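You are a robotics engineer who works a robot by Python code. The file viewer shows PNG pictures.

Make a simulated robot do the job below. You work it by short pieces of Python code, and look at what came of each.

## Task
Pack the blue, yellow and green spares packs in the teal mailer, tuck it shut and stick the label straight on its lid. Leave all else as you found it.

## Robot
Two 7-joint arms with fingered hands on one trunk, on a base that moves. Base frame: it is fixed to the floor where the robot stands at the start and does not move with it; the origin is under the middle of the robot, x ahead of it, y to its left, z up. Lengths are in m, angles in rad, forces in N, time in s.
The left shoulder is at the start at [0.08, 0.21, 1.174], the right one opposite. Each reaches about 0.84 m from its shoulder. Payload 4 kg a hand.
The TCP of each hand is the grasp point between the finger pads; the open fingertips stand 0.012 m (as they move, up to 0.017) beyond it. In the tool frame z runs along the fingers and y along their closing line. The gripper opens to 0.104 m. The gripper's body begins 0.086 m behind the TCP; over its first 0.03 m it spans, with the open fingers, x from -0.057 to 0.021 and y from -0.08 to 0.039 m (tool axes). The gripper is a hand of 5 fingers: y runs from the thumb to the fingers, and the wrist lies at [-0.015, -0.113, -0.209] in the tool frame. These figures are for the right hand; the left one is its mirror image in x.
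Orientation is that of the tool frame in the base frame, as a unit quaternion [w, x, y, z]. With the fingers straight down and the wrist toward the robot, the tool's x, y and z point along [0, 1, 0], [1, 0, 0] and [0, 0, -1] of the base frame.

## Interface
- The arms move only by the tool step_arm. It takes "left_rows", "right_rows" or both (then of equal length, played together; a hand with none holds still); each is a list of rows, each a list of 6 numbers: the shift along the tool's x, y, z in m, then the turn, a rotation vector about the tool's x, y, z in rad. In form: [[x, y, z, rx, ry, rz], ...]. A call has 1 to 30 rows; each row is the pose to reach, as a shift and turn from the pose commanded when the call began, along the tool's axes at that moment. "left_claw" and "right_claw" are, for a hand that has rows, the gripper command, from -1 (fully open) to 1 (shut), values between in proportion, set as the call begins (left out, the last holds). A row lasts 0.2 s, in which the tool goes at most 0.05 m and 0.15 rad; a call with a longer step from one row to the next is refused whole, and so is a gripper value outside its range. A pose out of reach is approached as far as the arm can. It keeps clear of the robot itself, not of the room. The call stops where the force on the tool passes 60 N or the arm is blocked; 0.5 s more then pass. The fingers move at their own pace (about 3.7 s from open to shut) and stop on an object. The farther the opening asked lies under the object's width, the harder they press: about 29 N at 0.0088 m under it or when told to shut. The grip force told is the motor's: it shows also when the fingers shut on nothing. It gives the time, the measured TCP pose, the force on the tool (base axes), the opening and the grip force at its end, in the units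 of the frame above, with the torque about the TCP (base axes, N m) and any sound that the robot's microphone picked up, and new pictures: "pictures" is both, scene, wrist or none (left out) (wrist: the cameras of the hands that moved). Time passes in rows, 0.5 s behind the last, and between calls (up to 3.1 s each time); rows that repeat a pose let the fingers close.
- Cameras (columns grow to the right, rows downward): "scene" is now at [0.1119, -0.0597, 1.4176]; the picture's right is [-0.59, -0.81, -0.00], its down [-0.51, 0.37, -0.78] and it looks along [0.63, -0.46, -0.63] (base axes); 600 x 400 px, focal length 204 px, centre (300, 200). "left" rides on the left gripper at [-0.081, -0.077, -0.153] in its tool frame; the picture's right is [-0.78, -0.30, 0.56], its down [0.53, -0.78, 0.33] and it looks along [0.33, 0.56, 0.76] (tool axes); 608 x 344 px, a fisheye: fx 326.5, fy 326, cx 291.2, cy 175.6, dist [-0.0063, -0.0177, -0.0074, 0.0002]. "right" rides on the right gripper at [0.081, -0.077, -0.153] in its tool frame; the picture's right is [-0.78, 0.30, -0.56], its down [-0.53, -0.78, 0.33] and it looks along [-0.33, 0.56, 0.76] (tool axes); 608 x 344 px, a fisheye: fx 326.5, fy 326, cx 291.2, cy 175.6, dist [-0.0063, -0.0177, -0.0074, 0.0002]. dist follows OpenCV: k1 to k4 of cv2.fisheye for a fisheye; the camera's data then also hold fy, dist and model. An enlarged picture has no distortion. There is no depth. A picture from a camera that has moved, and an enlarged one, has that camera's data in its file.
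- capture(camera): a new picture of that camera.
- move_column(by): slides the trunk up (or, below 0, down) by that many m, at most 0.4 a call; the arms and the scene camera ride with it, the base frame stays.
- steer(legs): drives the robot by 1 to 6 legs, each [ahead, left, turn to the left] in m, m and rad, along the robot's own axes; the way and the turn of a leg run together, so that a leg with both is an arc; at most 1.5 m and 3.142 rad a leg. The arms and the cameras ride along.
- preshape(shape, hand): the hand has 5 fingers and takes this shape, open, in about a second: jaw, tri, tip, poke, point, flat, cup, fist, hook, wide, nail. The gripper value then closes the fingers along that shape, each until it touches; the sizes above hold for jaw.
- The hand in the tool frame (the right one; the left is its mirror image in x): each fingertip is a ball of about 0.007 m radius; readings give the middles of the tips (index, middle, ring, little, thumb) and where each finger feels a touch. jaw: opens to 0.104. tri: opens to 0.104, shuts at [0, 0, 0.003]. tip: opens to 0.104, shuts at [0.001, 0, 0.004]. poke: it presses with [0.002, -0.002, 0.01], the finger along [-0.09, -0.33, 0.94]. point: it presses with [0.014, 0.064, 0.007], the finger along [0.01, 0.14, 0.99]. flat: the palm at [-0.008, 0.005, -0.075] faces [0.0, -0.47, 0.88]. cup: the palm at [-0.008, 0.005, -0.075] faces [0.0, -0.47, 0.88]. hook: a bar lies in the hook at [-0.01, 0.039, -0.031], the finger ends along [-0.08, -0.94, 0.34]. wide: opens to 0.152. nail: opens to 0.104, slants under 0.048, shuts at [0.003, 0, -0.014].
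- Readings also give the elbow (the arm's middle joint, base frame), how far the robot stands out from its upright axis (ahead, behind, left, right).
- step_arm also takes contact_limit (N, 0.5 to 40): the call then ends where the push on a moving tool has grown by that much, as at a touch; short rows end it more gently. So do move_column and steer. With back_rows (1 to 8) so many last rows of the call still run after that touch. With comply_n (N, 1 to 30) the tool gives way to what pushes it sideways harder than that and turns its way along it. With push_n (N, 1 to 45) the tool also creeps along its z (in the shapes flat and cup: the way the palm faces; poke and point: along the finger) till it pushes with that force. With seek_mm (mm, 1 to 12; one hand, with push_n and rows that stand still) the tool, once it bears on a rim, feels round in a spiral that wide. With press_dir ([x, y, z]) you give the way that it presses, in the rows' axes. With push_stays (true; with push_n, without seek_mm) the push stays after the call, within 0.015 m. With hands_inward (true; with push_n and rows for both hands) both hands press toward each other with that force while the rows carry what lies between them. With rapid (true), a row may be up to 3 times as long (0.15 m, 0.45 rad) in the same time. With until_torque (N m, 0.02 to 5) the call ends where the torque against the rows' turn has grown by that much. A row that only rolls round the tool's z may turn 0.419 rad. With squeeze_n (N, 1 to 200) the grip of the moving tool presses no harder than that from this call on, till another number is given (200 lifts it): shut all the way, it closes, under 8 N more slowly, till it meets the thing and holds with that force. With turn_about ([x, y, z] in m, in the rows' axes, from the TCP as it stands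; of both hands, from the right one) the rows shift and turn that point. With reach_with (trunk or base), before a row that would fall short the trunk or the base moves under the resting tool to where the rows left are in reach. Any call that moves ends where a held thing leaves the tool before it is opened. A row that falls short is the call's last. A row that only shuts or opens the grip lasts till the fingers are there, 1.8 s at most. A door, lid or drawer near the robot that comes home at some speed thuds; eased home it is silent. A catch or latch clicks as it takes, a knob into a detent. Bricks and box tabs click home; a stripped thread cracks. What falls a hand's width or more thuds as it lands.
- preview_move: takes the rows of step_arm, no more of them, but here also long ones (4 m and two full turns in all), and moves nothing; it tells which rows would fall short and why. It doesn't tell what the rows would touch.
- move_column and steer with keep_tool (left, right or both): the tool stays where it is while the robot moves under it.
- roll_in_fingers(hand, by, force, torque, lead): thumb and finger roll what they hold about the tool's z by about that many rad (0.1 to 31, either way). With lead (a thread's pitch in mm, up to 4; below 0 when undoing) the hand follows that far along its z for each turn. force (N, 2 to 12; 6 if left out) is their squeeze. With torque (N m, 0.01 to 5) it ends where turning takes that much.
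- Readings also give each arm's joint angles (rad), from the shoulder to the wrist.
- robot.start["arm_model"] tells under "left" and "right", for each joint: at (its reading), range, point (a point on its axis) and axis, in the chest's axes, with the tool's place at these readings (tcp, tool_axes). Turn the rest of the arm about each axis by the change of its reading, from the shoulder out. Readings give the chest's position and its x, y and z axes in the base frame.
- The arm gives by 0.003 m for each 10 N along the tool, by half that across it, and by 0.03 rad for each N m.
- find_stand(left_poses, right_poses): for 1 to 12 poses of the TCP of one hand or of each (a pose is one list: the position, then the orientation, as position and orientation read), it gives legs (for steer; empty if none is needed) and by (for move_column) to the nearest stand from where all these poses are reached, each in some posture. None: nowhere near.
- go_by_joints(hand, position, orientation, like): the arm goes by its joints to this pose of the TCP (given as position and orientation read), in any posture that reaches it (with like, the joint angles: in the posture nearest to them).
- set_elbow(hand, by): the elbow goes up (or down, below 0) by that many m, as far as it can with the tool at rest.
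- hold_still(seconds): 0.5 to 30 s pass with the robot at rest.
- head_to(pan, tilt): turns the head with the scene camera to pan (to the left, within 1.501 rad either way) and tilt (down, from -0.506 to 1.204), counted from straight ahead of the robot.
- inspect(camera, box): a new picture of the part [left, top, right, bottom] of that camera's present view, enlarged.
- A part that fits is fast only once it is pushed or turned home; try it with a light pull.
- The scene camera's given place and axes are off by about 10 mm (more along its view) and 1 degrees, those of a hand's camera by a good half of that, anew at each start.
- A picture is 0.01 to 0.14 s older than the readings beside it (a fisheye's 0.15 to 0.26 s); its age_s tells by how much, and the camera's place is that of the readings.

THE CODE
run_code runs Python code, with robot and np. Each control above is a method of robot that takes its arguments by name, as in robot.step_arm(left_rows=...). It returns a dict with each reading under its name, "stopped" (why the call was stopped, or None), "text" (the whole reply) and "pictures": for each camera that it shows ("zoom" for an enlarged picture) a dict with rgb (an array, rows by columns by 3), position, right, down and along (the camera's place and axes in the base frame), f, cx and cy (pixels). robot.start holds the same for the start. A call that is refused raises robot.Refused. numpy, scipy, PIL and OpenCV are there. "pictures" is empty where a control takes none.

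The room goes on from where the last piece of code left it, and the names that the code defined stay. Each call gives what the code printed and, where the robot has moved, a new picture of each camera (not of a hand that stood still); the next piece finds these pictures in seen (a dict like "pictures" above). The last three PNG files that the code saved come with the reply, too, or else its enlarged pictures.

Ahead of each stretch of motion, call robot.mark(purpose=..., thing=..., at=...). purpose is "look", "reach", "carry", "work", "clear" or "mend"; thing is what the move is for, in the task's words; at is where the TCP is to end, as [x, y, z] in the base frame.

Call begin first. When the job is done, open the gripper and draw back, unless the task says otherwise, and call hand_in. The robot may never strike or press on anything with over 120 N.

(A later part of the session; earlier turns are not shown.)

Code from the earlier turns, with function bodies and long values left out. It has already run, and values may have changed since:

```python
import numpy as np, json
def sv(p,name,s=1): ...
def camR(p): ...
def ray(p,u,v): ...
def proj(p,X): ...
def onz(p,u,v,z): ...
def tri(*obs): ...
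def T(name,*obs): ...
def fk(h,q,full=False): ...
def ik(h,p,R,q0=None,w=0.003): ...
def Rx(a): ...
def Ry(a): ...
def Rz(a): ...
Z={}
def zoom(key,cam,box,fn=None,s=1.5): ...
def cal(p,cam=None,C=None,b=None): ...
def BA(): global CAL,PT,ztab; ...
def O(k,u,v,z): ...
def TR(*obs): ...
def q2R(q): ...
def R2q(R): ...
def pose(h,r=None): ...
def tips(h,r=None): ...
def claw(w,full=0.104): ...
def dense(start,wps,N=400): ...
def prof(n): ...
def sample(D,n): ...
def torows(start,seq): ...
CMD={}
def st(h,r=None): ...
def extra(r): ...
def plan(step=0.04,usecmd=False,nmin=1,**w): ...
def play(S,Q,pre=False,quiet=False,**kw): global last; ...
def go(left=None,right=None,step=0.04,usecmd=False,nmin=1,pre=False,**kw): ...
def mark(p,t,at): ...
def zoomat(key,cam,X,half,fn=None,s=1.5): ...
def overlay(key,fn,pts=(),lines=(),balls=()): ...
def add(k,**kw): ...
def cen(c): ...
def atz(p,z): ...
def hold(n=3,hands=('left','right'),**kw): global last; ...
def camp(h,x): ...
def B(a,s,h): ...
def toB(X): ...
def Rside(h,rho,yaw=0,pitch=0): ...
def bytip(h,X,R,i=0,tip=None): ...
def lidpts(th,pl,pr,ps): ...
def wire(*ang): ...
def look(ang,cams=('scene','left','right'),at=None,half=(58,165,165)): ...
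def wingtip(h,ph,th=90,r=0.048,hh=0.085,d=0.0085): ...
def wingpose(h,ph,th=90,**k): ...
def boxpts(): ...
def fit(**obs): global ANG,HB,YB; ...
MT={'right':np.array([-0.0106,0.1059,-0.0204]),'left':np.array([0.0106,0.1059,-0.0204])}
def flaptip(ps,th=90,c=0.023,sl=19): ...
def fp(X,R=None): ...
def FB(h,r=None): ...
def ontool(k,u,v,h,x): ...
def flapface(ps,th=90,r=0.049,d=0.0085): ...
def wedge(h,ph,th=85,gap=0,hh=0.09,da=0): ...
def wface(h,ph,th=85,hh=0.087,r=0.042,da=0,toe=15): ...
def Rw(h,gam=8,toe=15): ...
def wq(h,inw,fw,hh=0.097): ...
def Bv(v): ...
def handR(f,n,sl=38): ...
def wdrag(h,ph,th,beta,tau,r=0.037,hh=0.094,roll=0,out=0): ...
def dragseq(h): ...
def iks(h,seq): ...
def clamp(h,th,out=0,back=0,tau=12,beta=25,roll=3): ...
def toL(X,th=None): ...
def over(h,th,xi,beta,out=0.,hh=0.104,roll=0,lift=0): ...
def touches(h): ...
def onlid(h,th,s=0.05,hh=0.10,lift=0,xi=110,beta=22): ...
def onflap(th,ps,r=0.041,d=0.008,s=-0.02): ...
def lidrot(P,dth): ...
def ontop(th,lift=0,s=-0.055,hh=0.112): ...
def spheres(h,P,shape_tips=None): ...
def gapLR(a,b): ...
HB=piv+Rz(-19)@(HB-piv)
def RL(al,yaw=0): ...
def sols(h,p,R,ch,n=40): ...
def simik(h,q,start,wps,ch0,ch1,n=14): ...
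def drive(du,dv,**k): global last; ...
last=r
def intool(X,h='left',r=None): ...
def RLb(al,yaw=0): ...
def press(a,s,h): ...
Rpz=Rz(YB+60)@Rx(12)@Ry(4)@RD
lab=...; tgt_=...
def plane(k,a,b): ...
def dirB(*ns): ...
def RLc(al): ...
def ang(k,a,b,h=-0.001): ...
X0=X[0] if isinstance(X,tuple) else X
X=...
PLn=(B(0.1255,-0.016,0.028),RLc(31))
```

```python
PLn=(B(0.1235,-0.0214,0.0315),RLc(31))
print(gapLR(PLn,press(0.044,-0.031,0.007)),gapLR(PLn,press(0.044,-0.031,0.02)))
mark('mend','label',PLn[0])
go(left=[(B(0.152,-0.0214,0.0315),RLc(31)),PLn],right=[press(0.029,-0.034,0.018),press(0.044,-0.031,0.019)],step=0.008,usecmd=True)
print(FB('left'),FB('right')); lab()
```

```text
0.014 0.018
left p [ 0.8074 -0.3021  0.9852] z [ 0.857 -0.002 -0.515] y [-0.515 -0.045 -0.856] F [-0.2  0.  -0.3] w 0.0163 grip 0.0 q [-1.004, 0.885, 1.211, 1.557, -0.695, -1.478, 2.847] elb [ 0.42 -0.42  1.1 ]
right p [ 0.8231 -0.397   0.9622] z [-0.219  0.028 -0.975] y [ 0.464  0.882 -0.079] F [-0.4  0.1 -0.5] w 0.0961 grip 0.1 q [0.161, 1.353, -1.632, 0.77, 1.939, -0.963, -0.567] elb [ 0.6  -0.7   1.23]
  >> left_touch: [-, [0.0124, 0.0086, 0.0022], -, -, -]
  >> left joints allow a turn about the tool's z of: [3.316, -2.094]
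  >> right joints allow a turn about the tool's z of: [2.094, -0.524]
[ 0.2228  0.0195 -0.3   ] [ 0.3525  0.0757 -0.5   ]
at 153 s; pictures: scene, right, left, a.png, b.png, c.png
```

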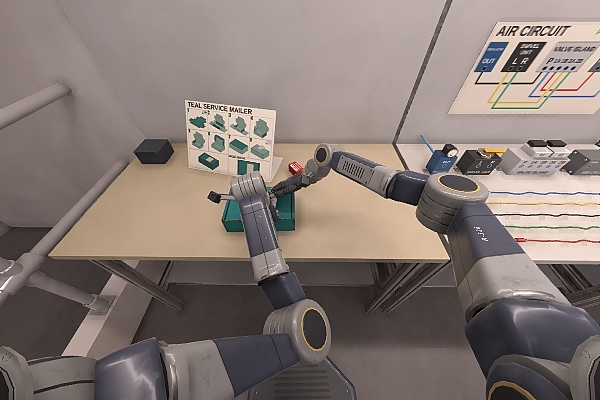

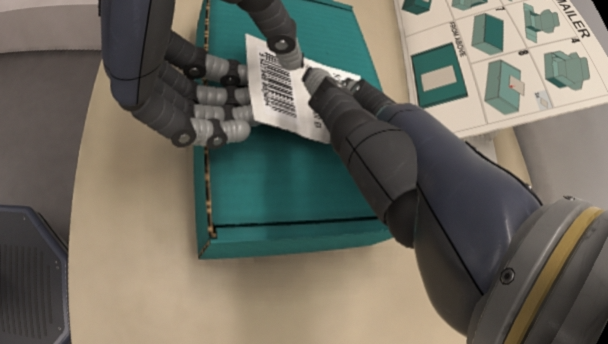

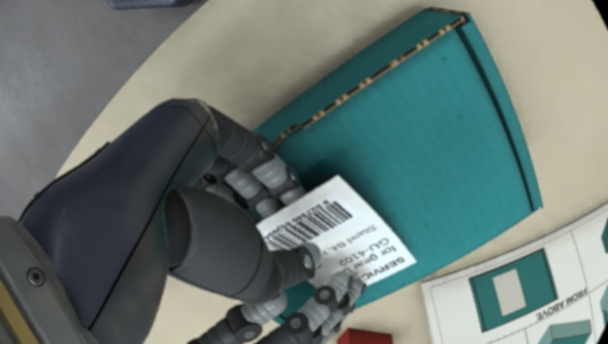

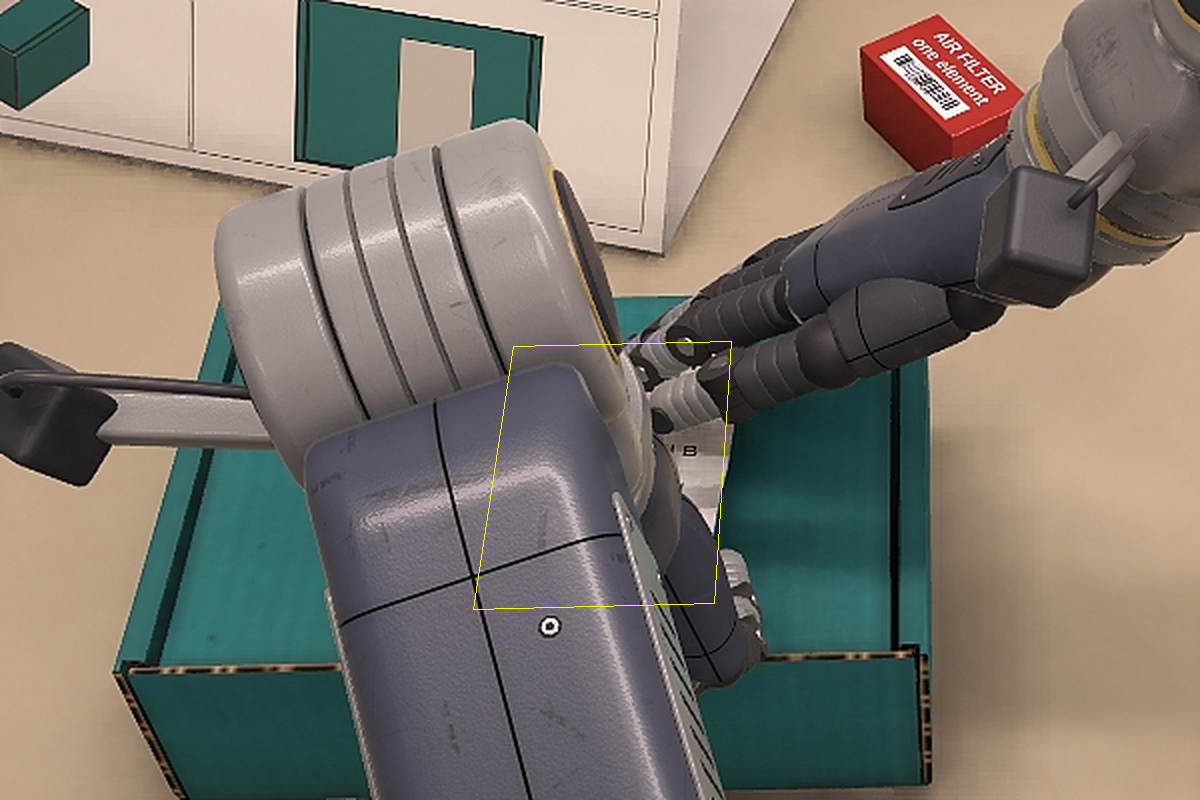

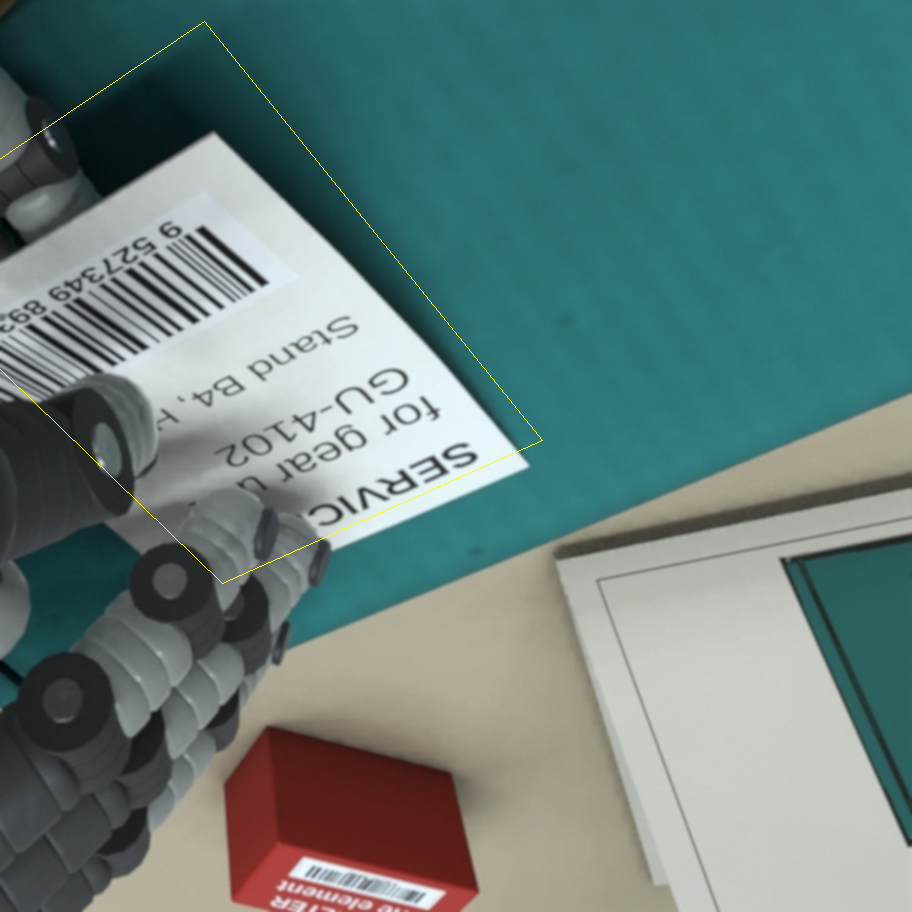

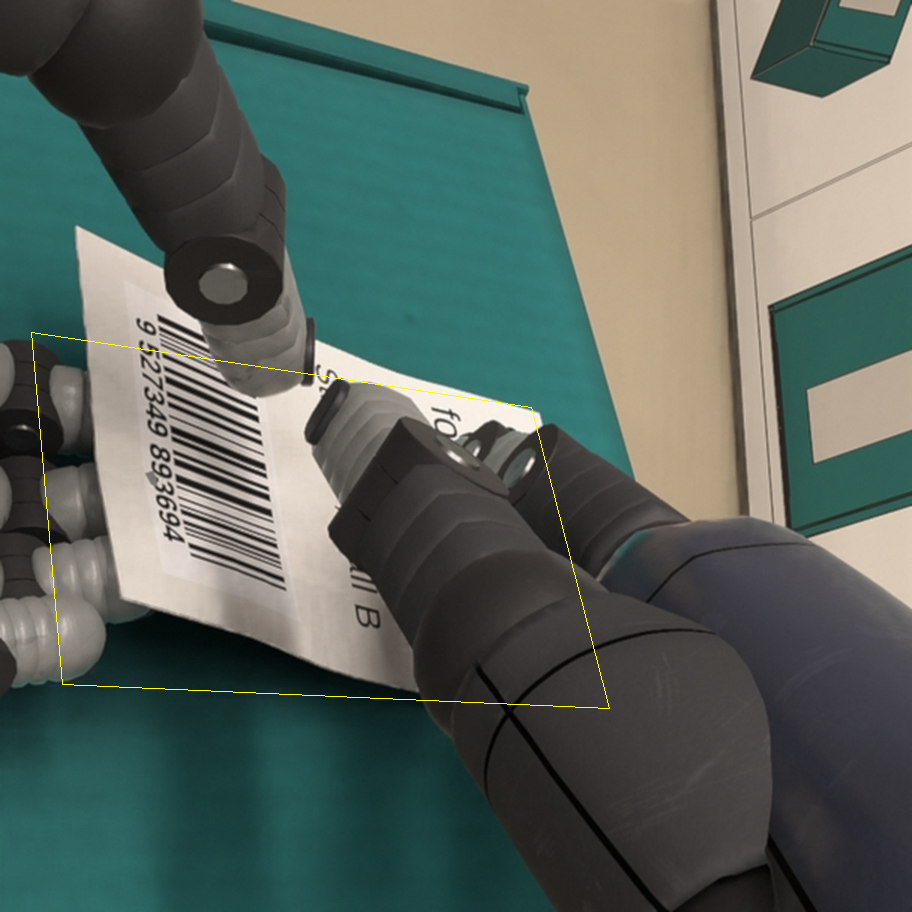

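```python
print('far',ang('mL',(529,466),(335,551),0.001),'hinge',ang('mL',(900,398),(300,647),0.0))
print('near R',ang('mR',(76,227),(121,598),0.026))
for nm,a,b in (('NL',(214,131),(76,227)),('FL',(529,466),(540,412)),('9',(171,230),(147,327))):
    X=TR(('mL',)+a,('mR',)+b); print(nm,toB(X[0]),X[1])
print([toB(t).round(4) for t in tips('right')])
```

```text
far (array([0.0195, 0.0132, 0.001 ]), array([ 0.0196, -0.031 ,  0.001 ]), np.float64(-0.1)) hinge (array([-0.0039,  0.0754,  0.    ]), array([-0.0047, -0.0553,  0.    ]), np.float64(0.4))
near R (array([0.1339, 0.0156, 0.026 ]), array([ 0.1331, -0.0583,  0.026 ]), np.float64(0.6))
NL [0.1334 0.016  0.0258] [0.0005, 0.0005]
FL [0.0227 0.0138 0.003 ] [0.0006, 0.0006]
9 [ 0.1212 -0.0004  0.0226] [0.0006, 0.0006]
[array([ 0.0674, -0.0272,  0.0283]), array([ 0.0443, -0.0295,  0.0165]), array([ 0.0296, -0.0471,  0.0174]), array([ 0.0188, -0.0789,  0.0265]), array([ 0.1048, -0.0476,  0.0582])]
at 153 s; pictures: none, as the robot has not moved
```

```python
PR=press(0.044,-0.031,0.0065)
mark('work','label',PR[0])
go(right=[PR],step=0.006,usecmd=True); print(FB('right'))
def downdir(h): return [float(x) for x in CMD[h][1].T@np.array([0,0,-1.])]
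hold(5,('right',),push_n=10,press_dir=downdir('right'),push_stays=True)
print(FB('right'),FB('left'),[toB(t).round(4) for t in tips('right')]); print(last['text']); lab()
```

```text
right p [ 0.8232 -0.3975  0.9508] z [-0.212  0.033 -0.977] y [ 0.463  0.883 -0.07 ] F [-0.4 -1.   3.6] w 0.0961 grip 0.2 q [0.157, 1.323, -1.623, 0.752, 1.932, -0.946, -0.595] elb [ 0.6  -0.7   1.22]
  >> left_touch: [-, [0.0119, 0.0087, 0.0025], -, -, -]
  >> right_touch: [-, [-0.0112, 0.1072, -0.0167], [-0.0325, 0.0981, -0.018], -, -]
  >> right joints allow a turn about the tool's z of: [1.92, -0.349]
[ 0.4499 -1.0381  3.6   ]
right p [ 0.8244 -0.3963  0.9473] z [-0.199  0.051 -0.979] y [ 0.464  0.885 -0.049] F [-1.9 -1.7  8.4] w 0.0961 grip 0.1 q [0.164, 1.307, -1.616, 0.759, 1.929, -0.925, -0.611] elb [ 0.6  -0.7   1.22]
   tips [[0.012, 0.0959, -0.0253], [-0.0103, 0.107, -0.0204], [-0.0319, 0.0983, -0.0245], [-0.0548, 0.0745, -0.0359], [0.0399, 0.0576, -0.047]]
  >> left_mean force: [0.26, 0.06, -0.08]
  >> right_mean force: [-2.16, -0.6, 6.93]
  >> right_touch: [-, [-0.0122, 0.1071, -0.0144], [-0.0341, 0.0996, -0.0199], -, -]
  >> right joints allow a turn about the tool's z of: [1.92, -0.349]
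[ 1.7882 -1.3521  6.93  ] [-0.2197  0.1514 -0.08  ] [array([ 0.0666, -0.0269,  0.0163]), array([ 0.0432, -0.0278,  0.0065]), array([ 0.0282, -0.046 ,  0.0066]), array([ 0.0179, -0.0785,  0.0144]), array([ 0.1046, -0.0481,  0.045 ])]
t: 155.7
left_position: [0.6247, -0.5922, 0.985]
left_orientation: [0.264, -0.496, 0.714, -0.418]
left_ft_force: [-0.5, 0.2, -0.2]
left_mean force: [0.26, 0.06, -0.08]
left_wrist_torque: [0.0, -0.03, 0.0]
left_gripper_width: 0.0163
left_finger_force: 0.2
left_shape: jaw
left_fingertips: [[-0.0065, 0.0152, 0.0037], [0.0108, 0.0154, 0.0045], [0.028, 0.0164, 0.0005], [0.0425, 0.0178, -0.0119], [0.0002, -0.016, 0.0038]]
left_joint angles: [-1.002, 0.885, 1.211, 1.553, -0.695, -1.477, 2.847]
left_elbow: [0.22, -0.5467, 1.1001]
right_position: [0.605, -0.6861, 0.9473]
right_orientation: [-0.101, 0.427, 0.898, 0.021]
right_ft_force: [-2.4, -0.8, 8.4]
right_mean force: [-2.16, -0.6, 6.93]
right_still pressing with: 10
right_wrist_torque: [0.44, -0.84, 0.05]
right_gripper_width: 0.0961
right_finger_force: 0.1
right_shape: flat
right_fingertips: [[0.012, 0.0959, -0.0253], [-0.0103, 0.107, -0.0204], [-0.0319, 0.0983, -0.0245], [-0.0548, 0.0745, -0.0359], [0.0399, 0.0576, -0.047]]
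right_touch: [-, [-0.0122, 0.1071, -0.0144], [-0.0341, 0.0996, -0.0199], -, -]
right_joint angles: [0.164, 1.307, -1.616, 0.759, 1.929, -0.925, -0.611]
right_elbow: [0.2771, -0.8812, 1.2165]
right joints allow a turn about the tool's z of: [1.92, -0.349]
trunk travel left (down, up): [-0.671, 0.169]
robot x, y, heading: [0.0417, -0.4882, -0.385]
stands out: [0.692, 0.27, 0.3, 0.342]
chest position: [0.0465, -0.488, 1.2958]
chest axes: [[0.926, -0.3774, -0.0017], [0.3774, 0.926, 0.0009], [0.0012, -0.0015, 1.0]]
head pan, tilt: [0.0, 0.848]
at 156 s; pictures: scene, right, a.png, b.png, c.png
```

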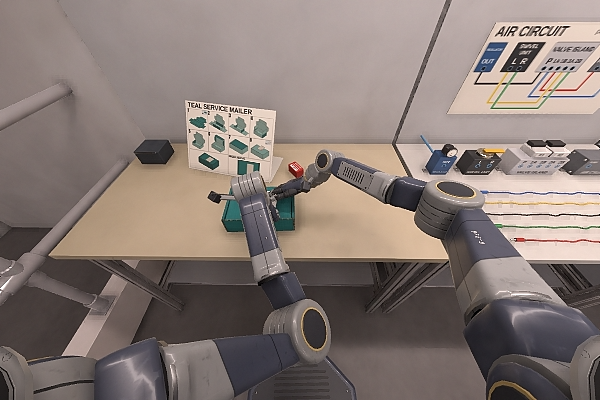

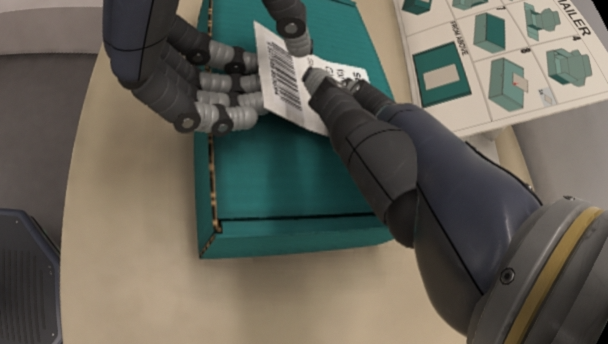

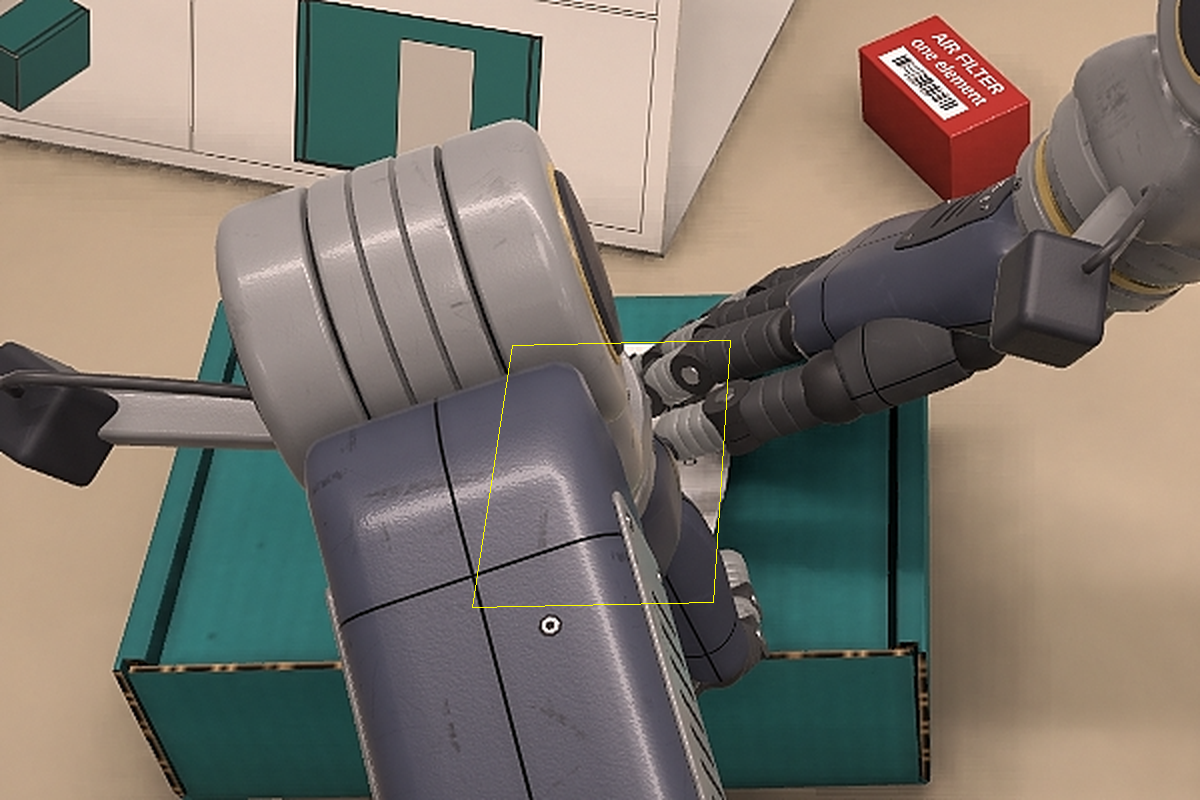

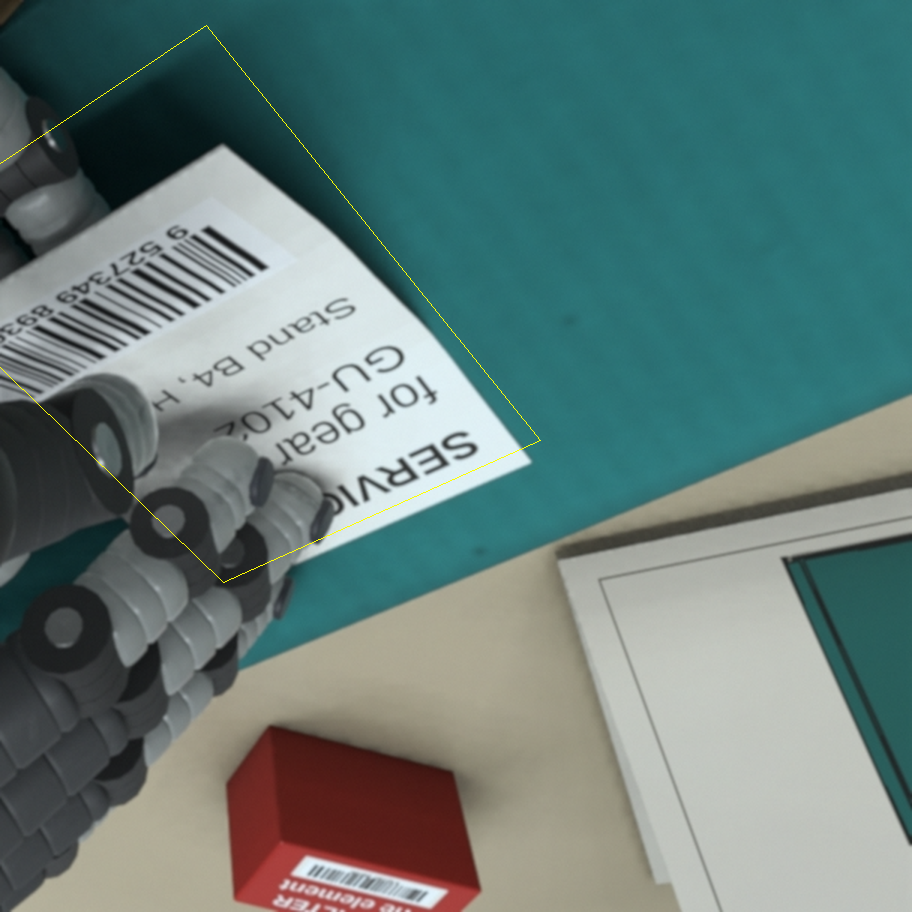

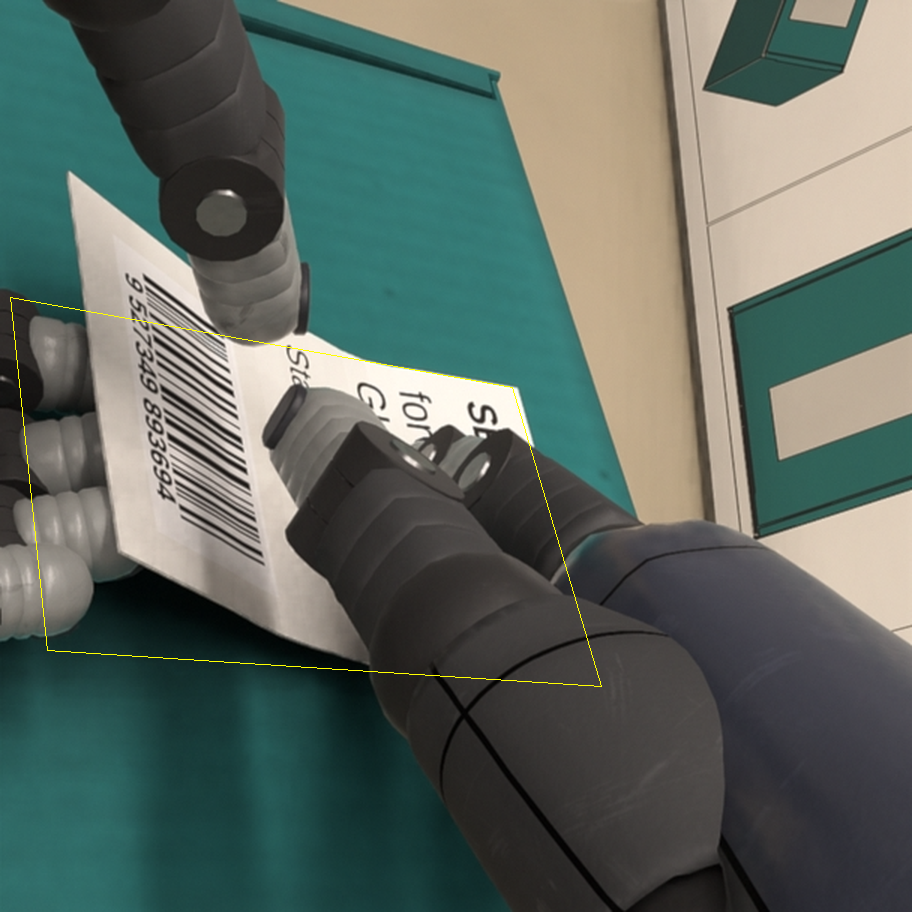

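```python
PL2=(B(0.148,-0.0214,0.0325),RLc(31))
mark('clear','label',PL2[0])
go(left=[PL2],step=0.007,usecmd=True,contact_limit=4)
print(FB('left'),FB('right')); lab()
```

```text
left p [ 0.7818 -0.3045  0.9869] z [ 0.858 -0.005 -0.513] y [-0.513 -0.043 -0.857] F [-0.1  0.7  0.9] w 0.0163 grip 0.1 q [-1.08, 0.843, 1.243, 1.653, -0.675, -1.511, 2.845] elb [ 0.4  -0.42  1.09]
  >> right_touch: [-, [-0.0123, 0.1064, -0.0156], [-0.0346, 0.0982, -0.0199], -, -]
  >> left joints allow a turn about the tool's z of: [4.538, -2.094]
[0.0714 0.7245 0.9   ] [ 2.6256 -1.7907  9.5   ]
at 157 s; pictures: scene, left, a.png, b.png, c.png
```

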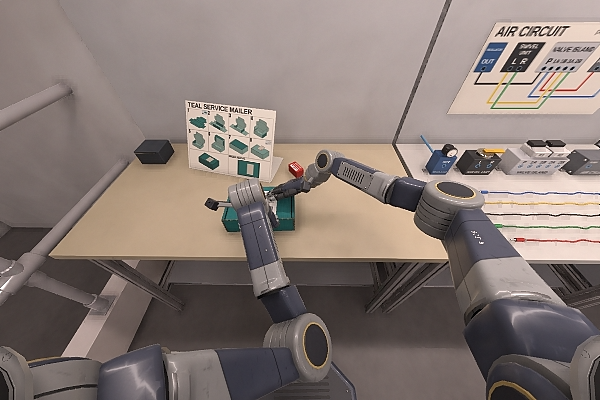

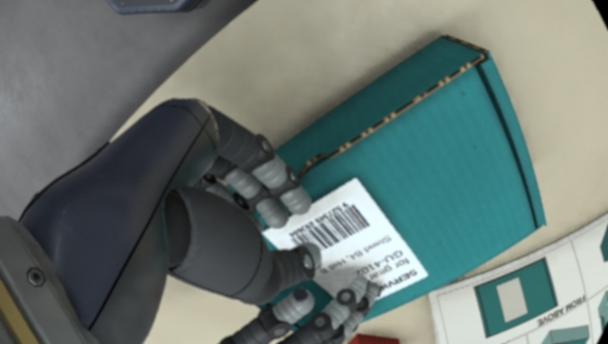

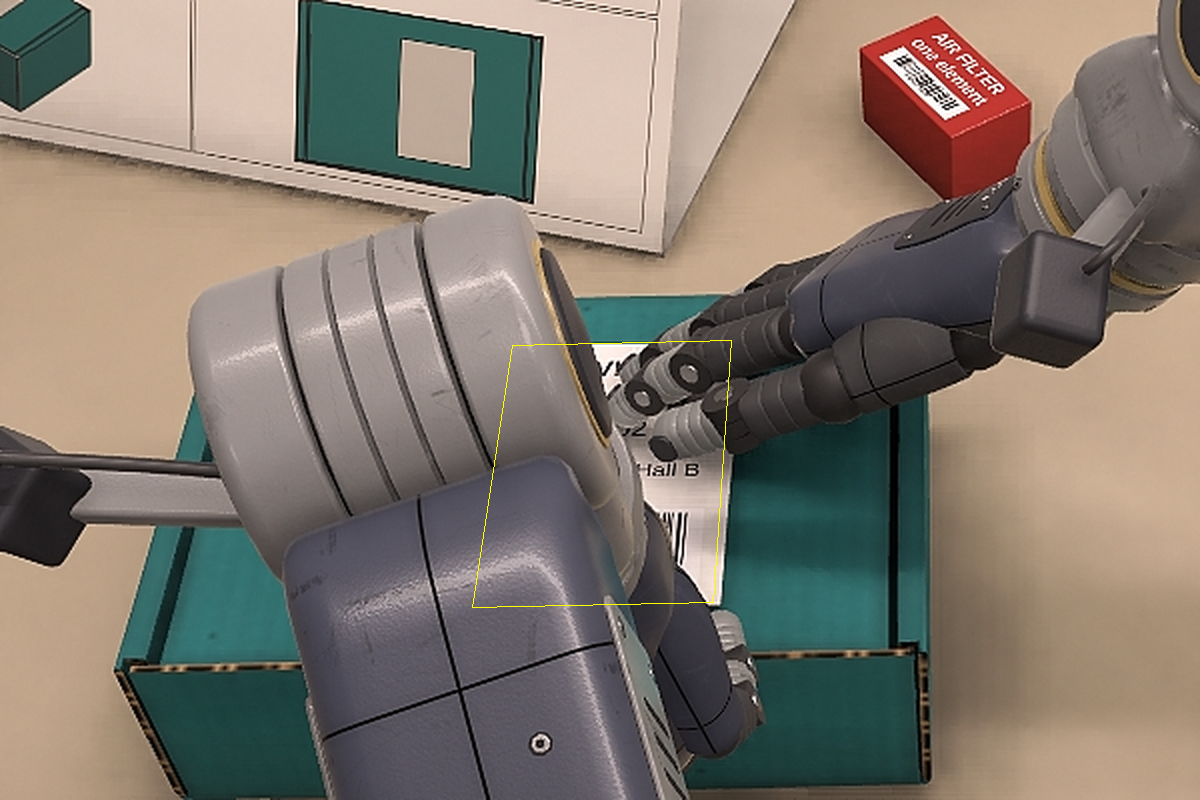

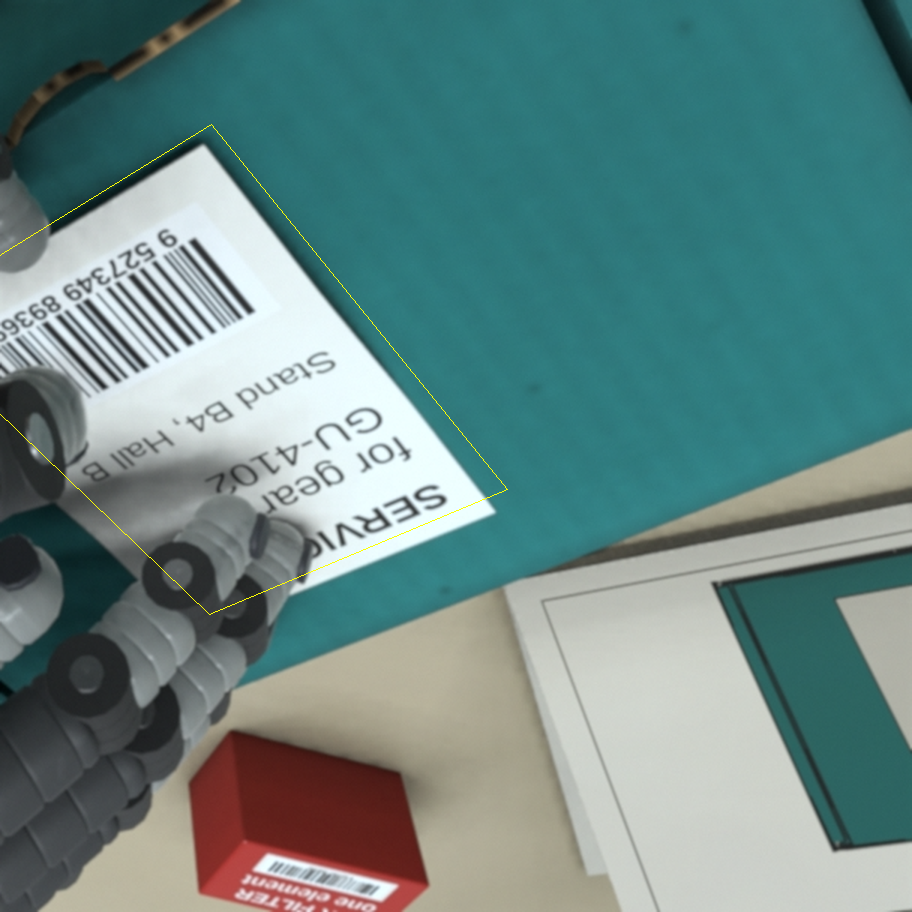

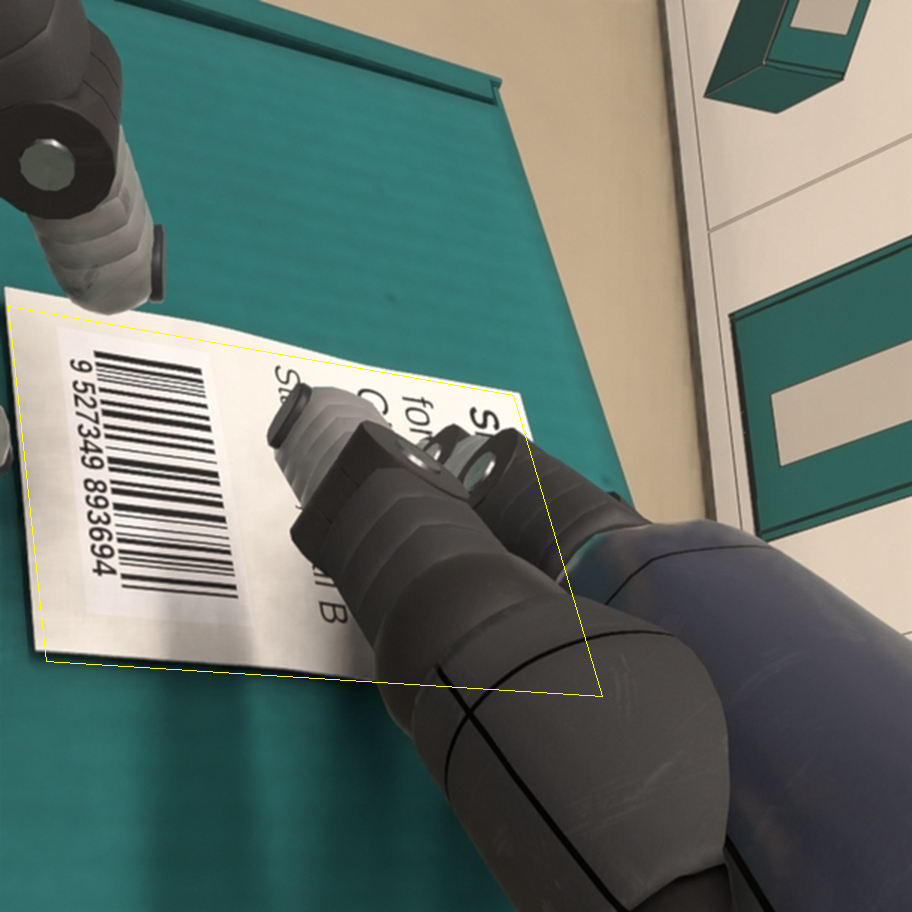

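```python
PLw=[(B(0.165,-0.01,0.065),RLc(31)),(B(0.20,0.08,0.12),RLc(31)),(B(0.22,0.20,0.14),RLb(31,0))]
go(left=PLw,step=0.04,usecmd=True,pre=True)
print(iks('left',PLw))
for a,s in ((0.097,-0.016),(0.124,-0.016)):
    print(iks('right',[press(a,s,0.016),press(a,s,0.001)]), gapLR(PLw[-1],press(a,s,0.007)))
```

```text
9 rows; every row is in reach
left fingertips at the last pose, as now bent (base frame): [[0.615, -0.345, 1.078], [0.608, -0.361, 1.078], [0.598, -0.375, 1.079], [0.582, -0.385, 1.084], [0.626, -0.356, 1.105]]
left [-1.16  1.24  1.56  1.75 -1.   -1.34  2.56] 0.0001 elb [ 0.41 -0.48  1.2 ] wr [ 0.64 -0.3   1.22] cam [ 0.67 -0.21  1.16]
left [-0.98  1.48  1.58  1.96 -1.14 -1.42  2.15] 0.0 elb [ 0.46 -0.48  1.27] wr [ 0.61 -0.21  1.28] cam [ 0.63 -0.12  1.21]
left [-0.6   1.58  1.57  1.96 -1.21 -1.49  1.77] 0.0001 elb [ 0.55 -0.4   1.3 ] wr [ 0.58 -0.1   1.3 ] cam [ 0.61 -0.01  1.24]
None
right [ 0.26  1.22 -1.49  1.05  1.62 -0.98 -0.35] 0.0 elb [ 0.58 -0.73  1.19] wr [ 0.78 -0.5   1.17] cam [ 0.7  -0.42  1.13]
right [ 0.25  1.13 -1.38  1.02  1.5  -1.02 -0.37] 0.0 elb [ 0.57 -0.72  1.17] wr [ 0.78 -0.5   1.15] cam [ 0.7  -0.42  1.12]
None 0.209
right [ 0.33  1.21 -1.53  1.19  1.56 -0.95 -0.25] 0.0001 elb [ 0.57 -0.74  1.19] wr [ 0.75 -0.5   1.17] cam [ 0.67 -0.42  1.13]
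right [ 0.32  1.11 -1.43  1.17  1.45 -1.   -0.28] 0.0 elb [ 0.56 -0.74  1.16] wr [ 0.75 -0.5   1.15] cam [ 0.67 -0.42  1.12]
None 0.201
at 157 s; pictures: scene
```

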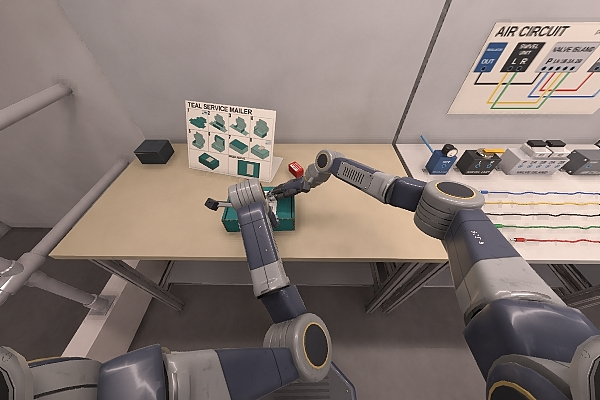

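```python
PLw=[(B(0.163,-0.005,0.060),RL(33,-10)),(B(0.19,0.09,0.10),RL(42,-45)),(B(0.22,0.23,0.12),RL(55,-95))]
go(left=PLw,step=0.04,usecmd=True,pre=True)
iks('left',PLw)
```

```text
17 rows; every row is in reach
left fingertips at the last pose, as now bent (base frame): [[0.637, -0.318, 1.061], [0.622, -0.31, 1.061], [0.609, -0.3, 1.064], [0.6, -0.285, 1.072], [0.62, -0.337, 1.08]]
left [-1.09  1.19  1.52  1.73 -0.95 -1.43  2.34] 0.0 elb [ 0.42 -0.47  1.18] wr [ 0.65 -0.28  1.22] cam [ 0.7  -0.19  1.16]
left [-0.66  1.52  1.59  1.68 -1.33 -1.6   1.33] 0.0001 elb [ 0.53 -0.42  1.28] wr [ 0.67 -0.15  1.28] cam [ 0.75 -0.09  1.21]
left [-0.26  1.58  1.53  1.42 -1.59 -1.58  0.31] 0.0001 elb [ 0.59 -0.31  1.3 ] wr [ 0.69 -0.03  1.31] cam [ 0.79 -0.04  1.24]
at 157 s; pictures: scene
```

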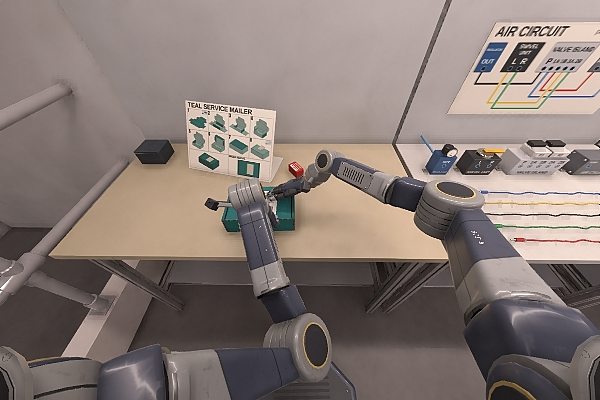

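```python
from scipy.spatial.transform import Rotation as Rot_
ax_=np.array([0,0.47,0.883]); ax_/=np.linalg.norm(ax_)
def RLh(al,roll,yaw=0): return RL(al,yaw)@Rot_.from_rotvec(ax_*np.radians(roll)).as_matrix()
PLw=[(B(0.168,-0.005,0.058),RLh(28,5)),(B(0.205,0.09,0.09),RLh(15,35,5)),(B(0.235,0.24,0.11),RLh(0,75,10))]
S,Q=plan(0.045,True,left=PLw); play(S,Q,pre=True)
iks('left',PLw); print(PLw[-1][1].round(2))
for i,(p,R) in enumerate(Q['left']):
    w=min(0.052,0.008+0.014*0.2*(i+1))
    pts=[toB(p+R@np.array(x)) for x in ([0.01,w+0.024,-0.012],[0.045,w+0.024,-0.025],[0.05,0.04,-0.07])]
    print(i,[x.round(3) for x in pts],gapLR((p,R),pose('right')))
```

```text
12 rows; every row is in reach
left fingertips at the last pose, as now bent (base frame): [[0.63, -0.3, 1.06], [0.622, -0.302, 1.046], [0.611, -0.302, 1.032], [0.596, -0.295, 1.022], [0.611, -0.324, 1.069]]
left [-1.21  1.14  1.56  1.79 -0.92 -1.3   2.47] 0.0001 elb [ 0.39 -0.48  1.17] wr [ 0.63 -0.3   1.21] cam [ 0.67 -0.21  1.16]
left [-1.24  0.92  1.68  2.13 -0.55 -1.25  1.78] 0.0001 elb [ 0.37 -0.45  1.12] wr [ 0.55 -0.22  1.2 ] cam [ 0.62 -0.13  1.19]
left [-0.98  0.36  1.83  2.15  0.27 -1.18  1.06] 0.0002 elb [ 0.35 -0.32  1.02] wr [ 0.48 -0.09  1.16] cam [ 0.57 -0.04  1.21]
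[[-0.4   0.15  0.9 ]
 [-0.33  0.89 -0.3 ]
 [-0.85 -0.42 -0.31]]
0 [array([ 0.184, -0.025,  0.019]), array([ 0.197, -0.06 ,  0.026]), array([ 0.239, -0.063,  0.044])] 0.036
1 [array([ 0.199, -0.008,  0.031]), array([ 0.214, -0.042,  0.035]), array([ 0.255, -0.044,  0.054])] 0.058
2 [array([0.21 , 0.019, 0.038]), array([ 0.228, -0.014,  0.038]), array([ 0.269, -0.014,  0.057])] 0.081
3 [array([0.219, 0.05 , 0.043]), array([0.239, 0.019, 0.039]), array([0.281, 0.019, 0.058])] 0.105
4 [array([0.225, 0.083, 0.047]), array([0.247, 0.055, 0.039]), array([0.289, 0.056, 0.058])] 0.131
5 [array([0.23 , 0.117, 0.05 ]), array([0.254, 0.091, 0.038]), array([0.296, 0.092, 0.058])] 0.158
6 [array([0.234, 0.152, 0.055]), array([0.259, 0.129, 0.04 ]), array([0.301, 0.128, 0.06 ])] 0.185
7 [array([0.237, 0.187, 0.06 ]), array([0.263, 0.167, 0.042]), array([0.306, 0.166, 0.062])] 0.212
8 [array([0.239, 0.223, 0.066]), array([0.265, 0.207, 0.045]), array([0.309, 0.204, 0.065])] 0.238
9 [array([0.24 , 0.26 , 0.072]), array([0.266, 0.248, 0.048]), array([0.311, 0.243, 0.069])] 0.266
10 [array([0.239, 0.286, 0.076]), array([0.265, 0.278, 0.051]), array([0.311, 0.27 , 0.071])] 0.285
11 [array([0.238, 0.299, 0.077]), array([0.264, 0.292, 0.052]), array([0.311, 0.282, 0.072])] 0.294
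at 157 s; pictures: scene
```

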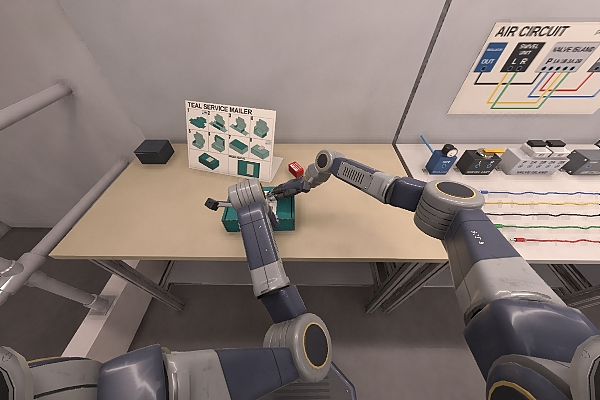

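```python
mark('clear','label',PLw[-1][0])
go(left=PLw,step=0.036,usecmd=True,left_claw=-1)
print(FB('right'))
zoomat('mS','scene',B(0.07,-0.0,0.0),36,s=2); overlay('mS','a.png',lines=[tgt_])
zoomat('mL','left',B(0.08,-0.02,0.0),50,'b.png')
zoomat('mR','right',B(0.09,-0.03,0.0),100,'c.png');
```

```text
left p [ 0.6901 -0.0443  1.0636] z [ 0.903 -0.299 -0.308] y [ 0.152  0.894 -0.422] F [-0.1  0.1 -0.4] w 0.0989 grip 0.1 q [-0.965, -0.529, 1.309, 2.15, 0.276, -0.929, 2.044] elb [ 0.2  -0.1   1.04]
  >> right_touch: [-, [-0.0117, 0.1068, -0.0148], [-0.0328, 0.0979, -0.0185], -, -]
  >> left joints allow a turn about the tool's z of: [6.109, -1.745]
[ 1.6264 -2.686   9.    ]
at 161 s; pictures: scene, left, a.png, b.png, c.png
```

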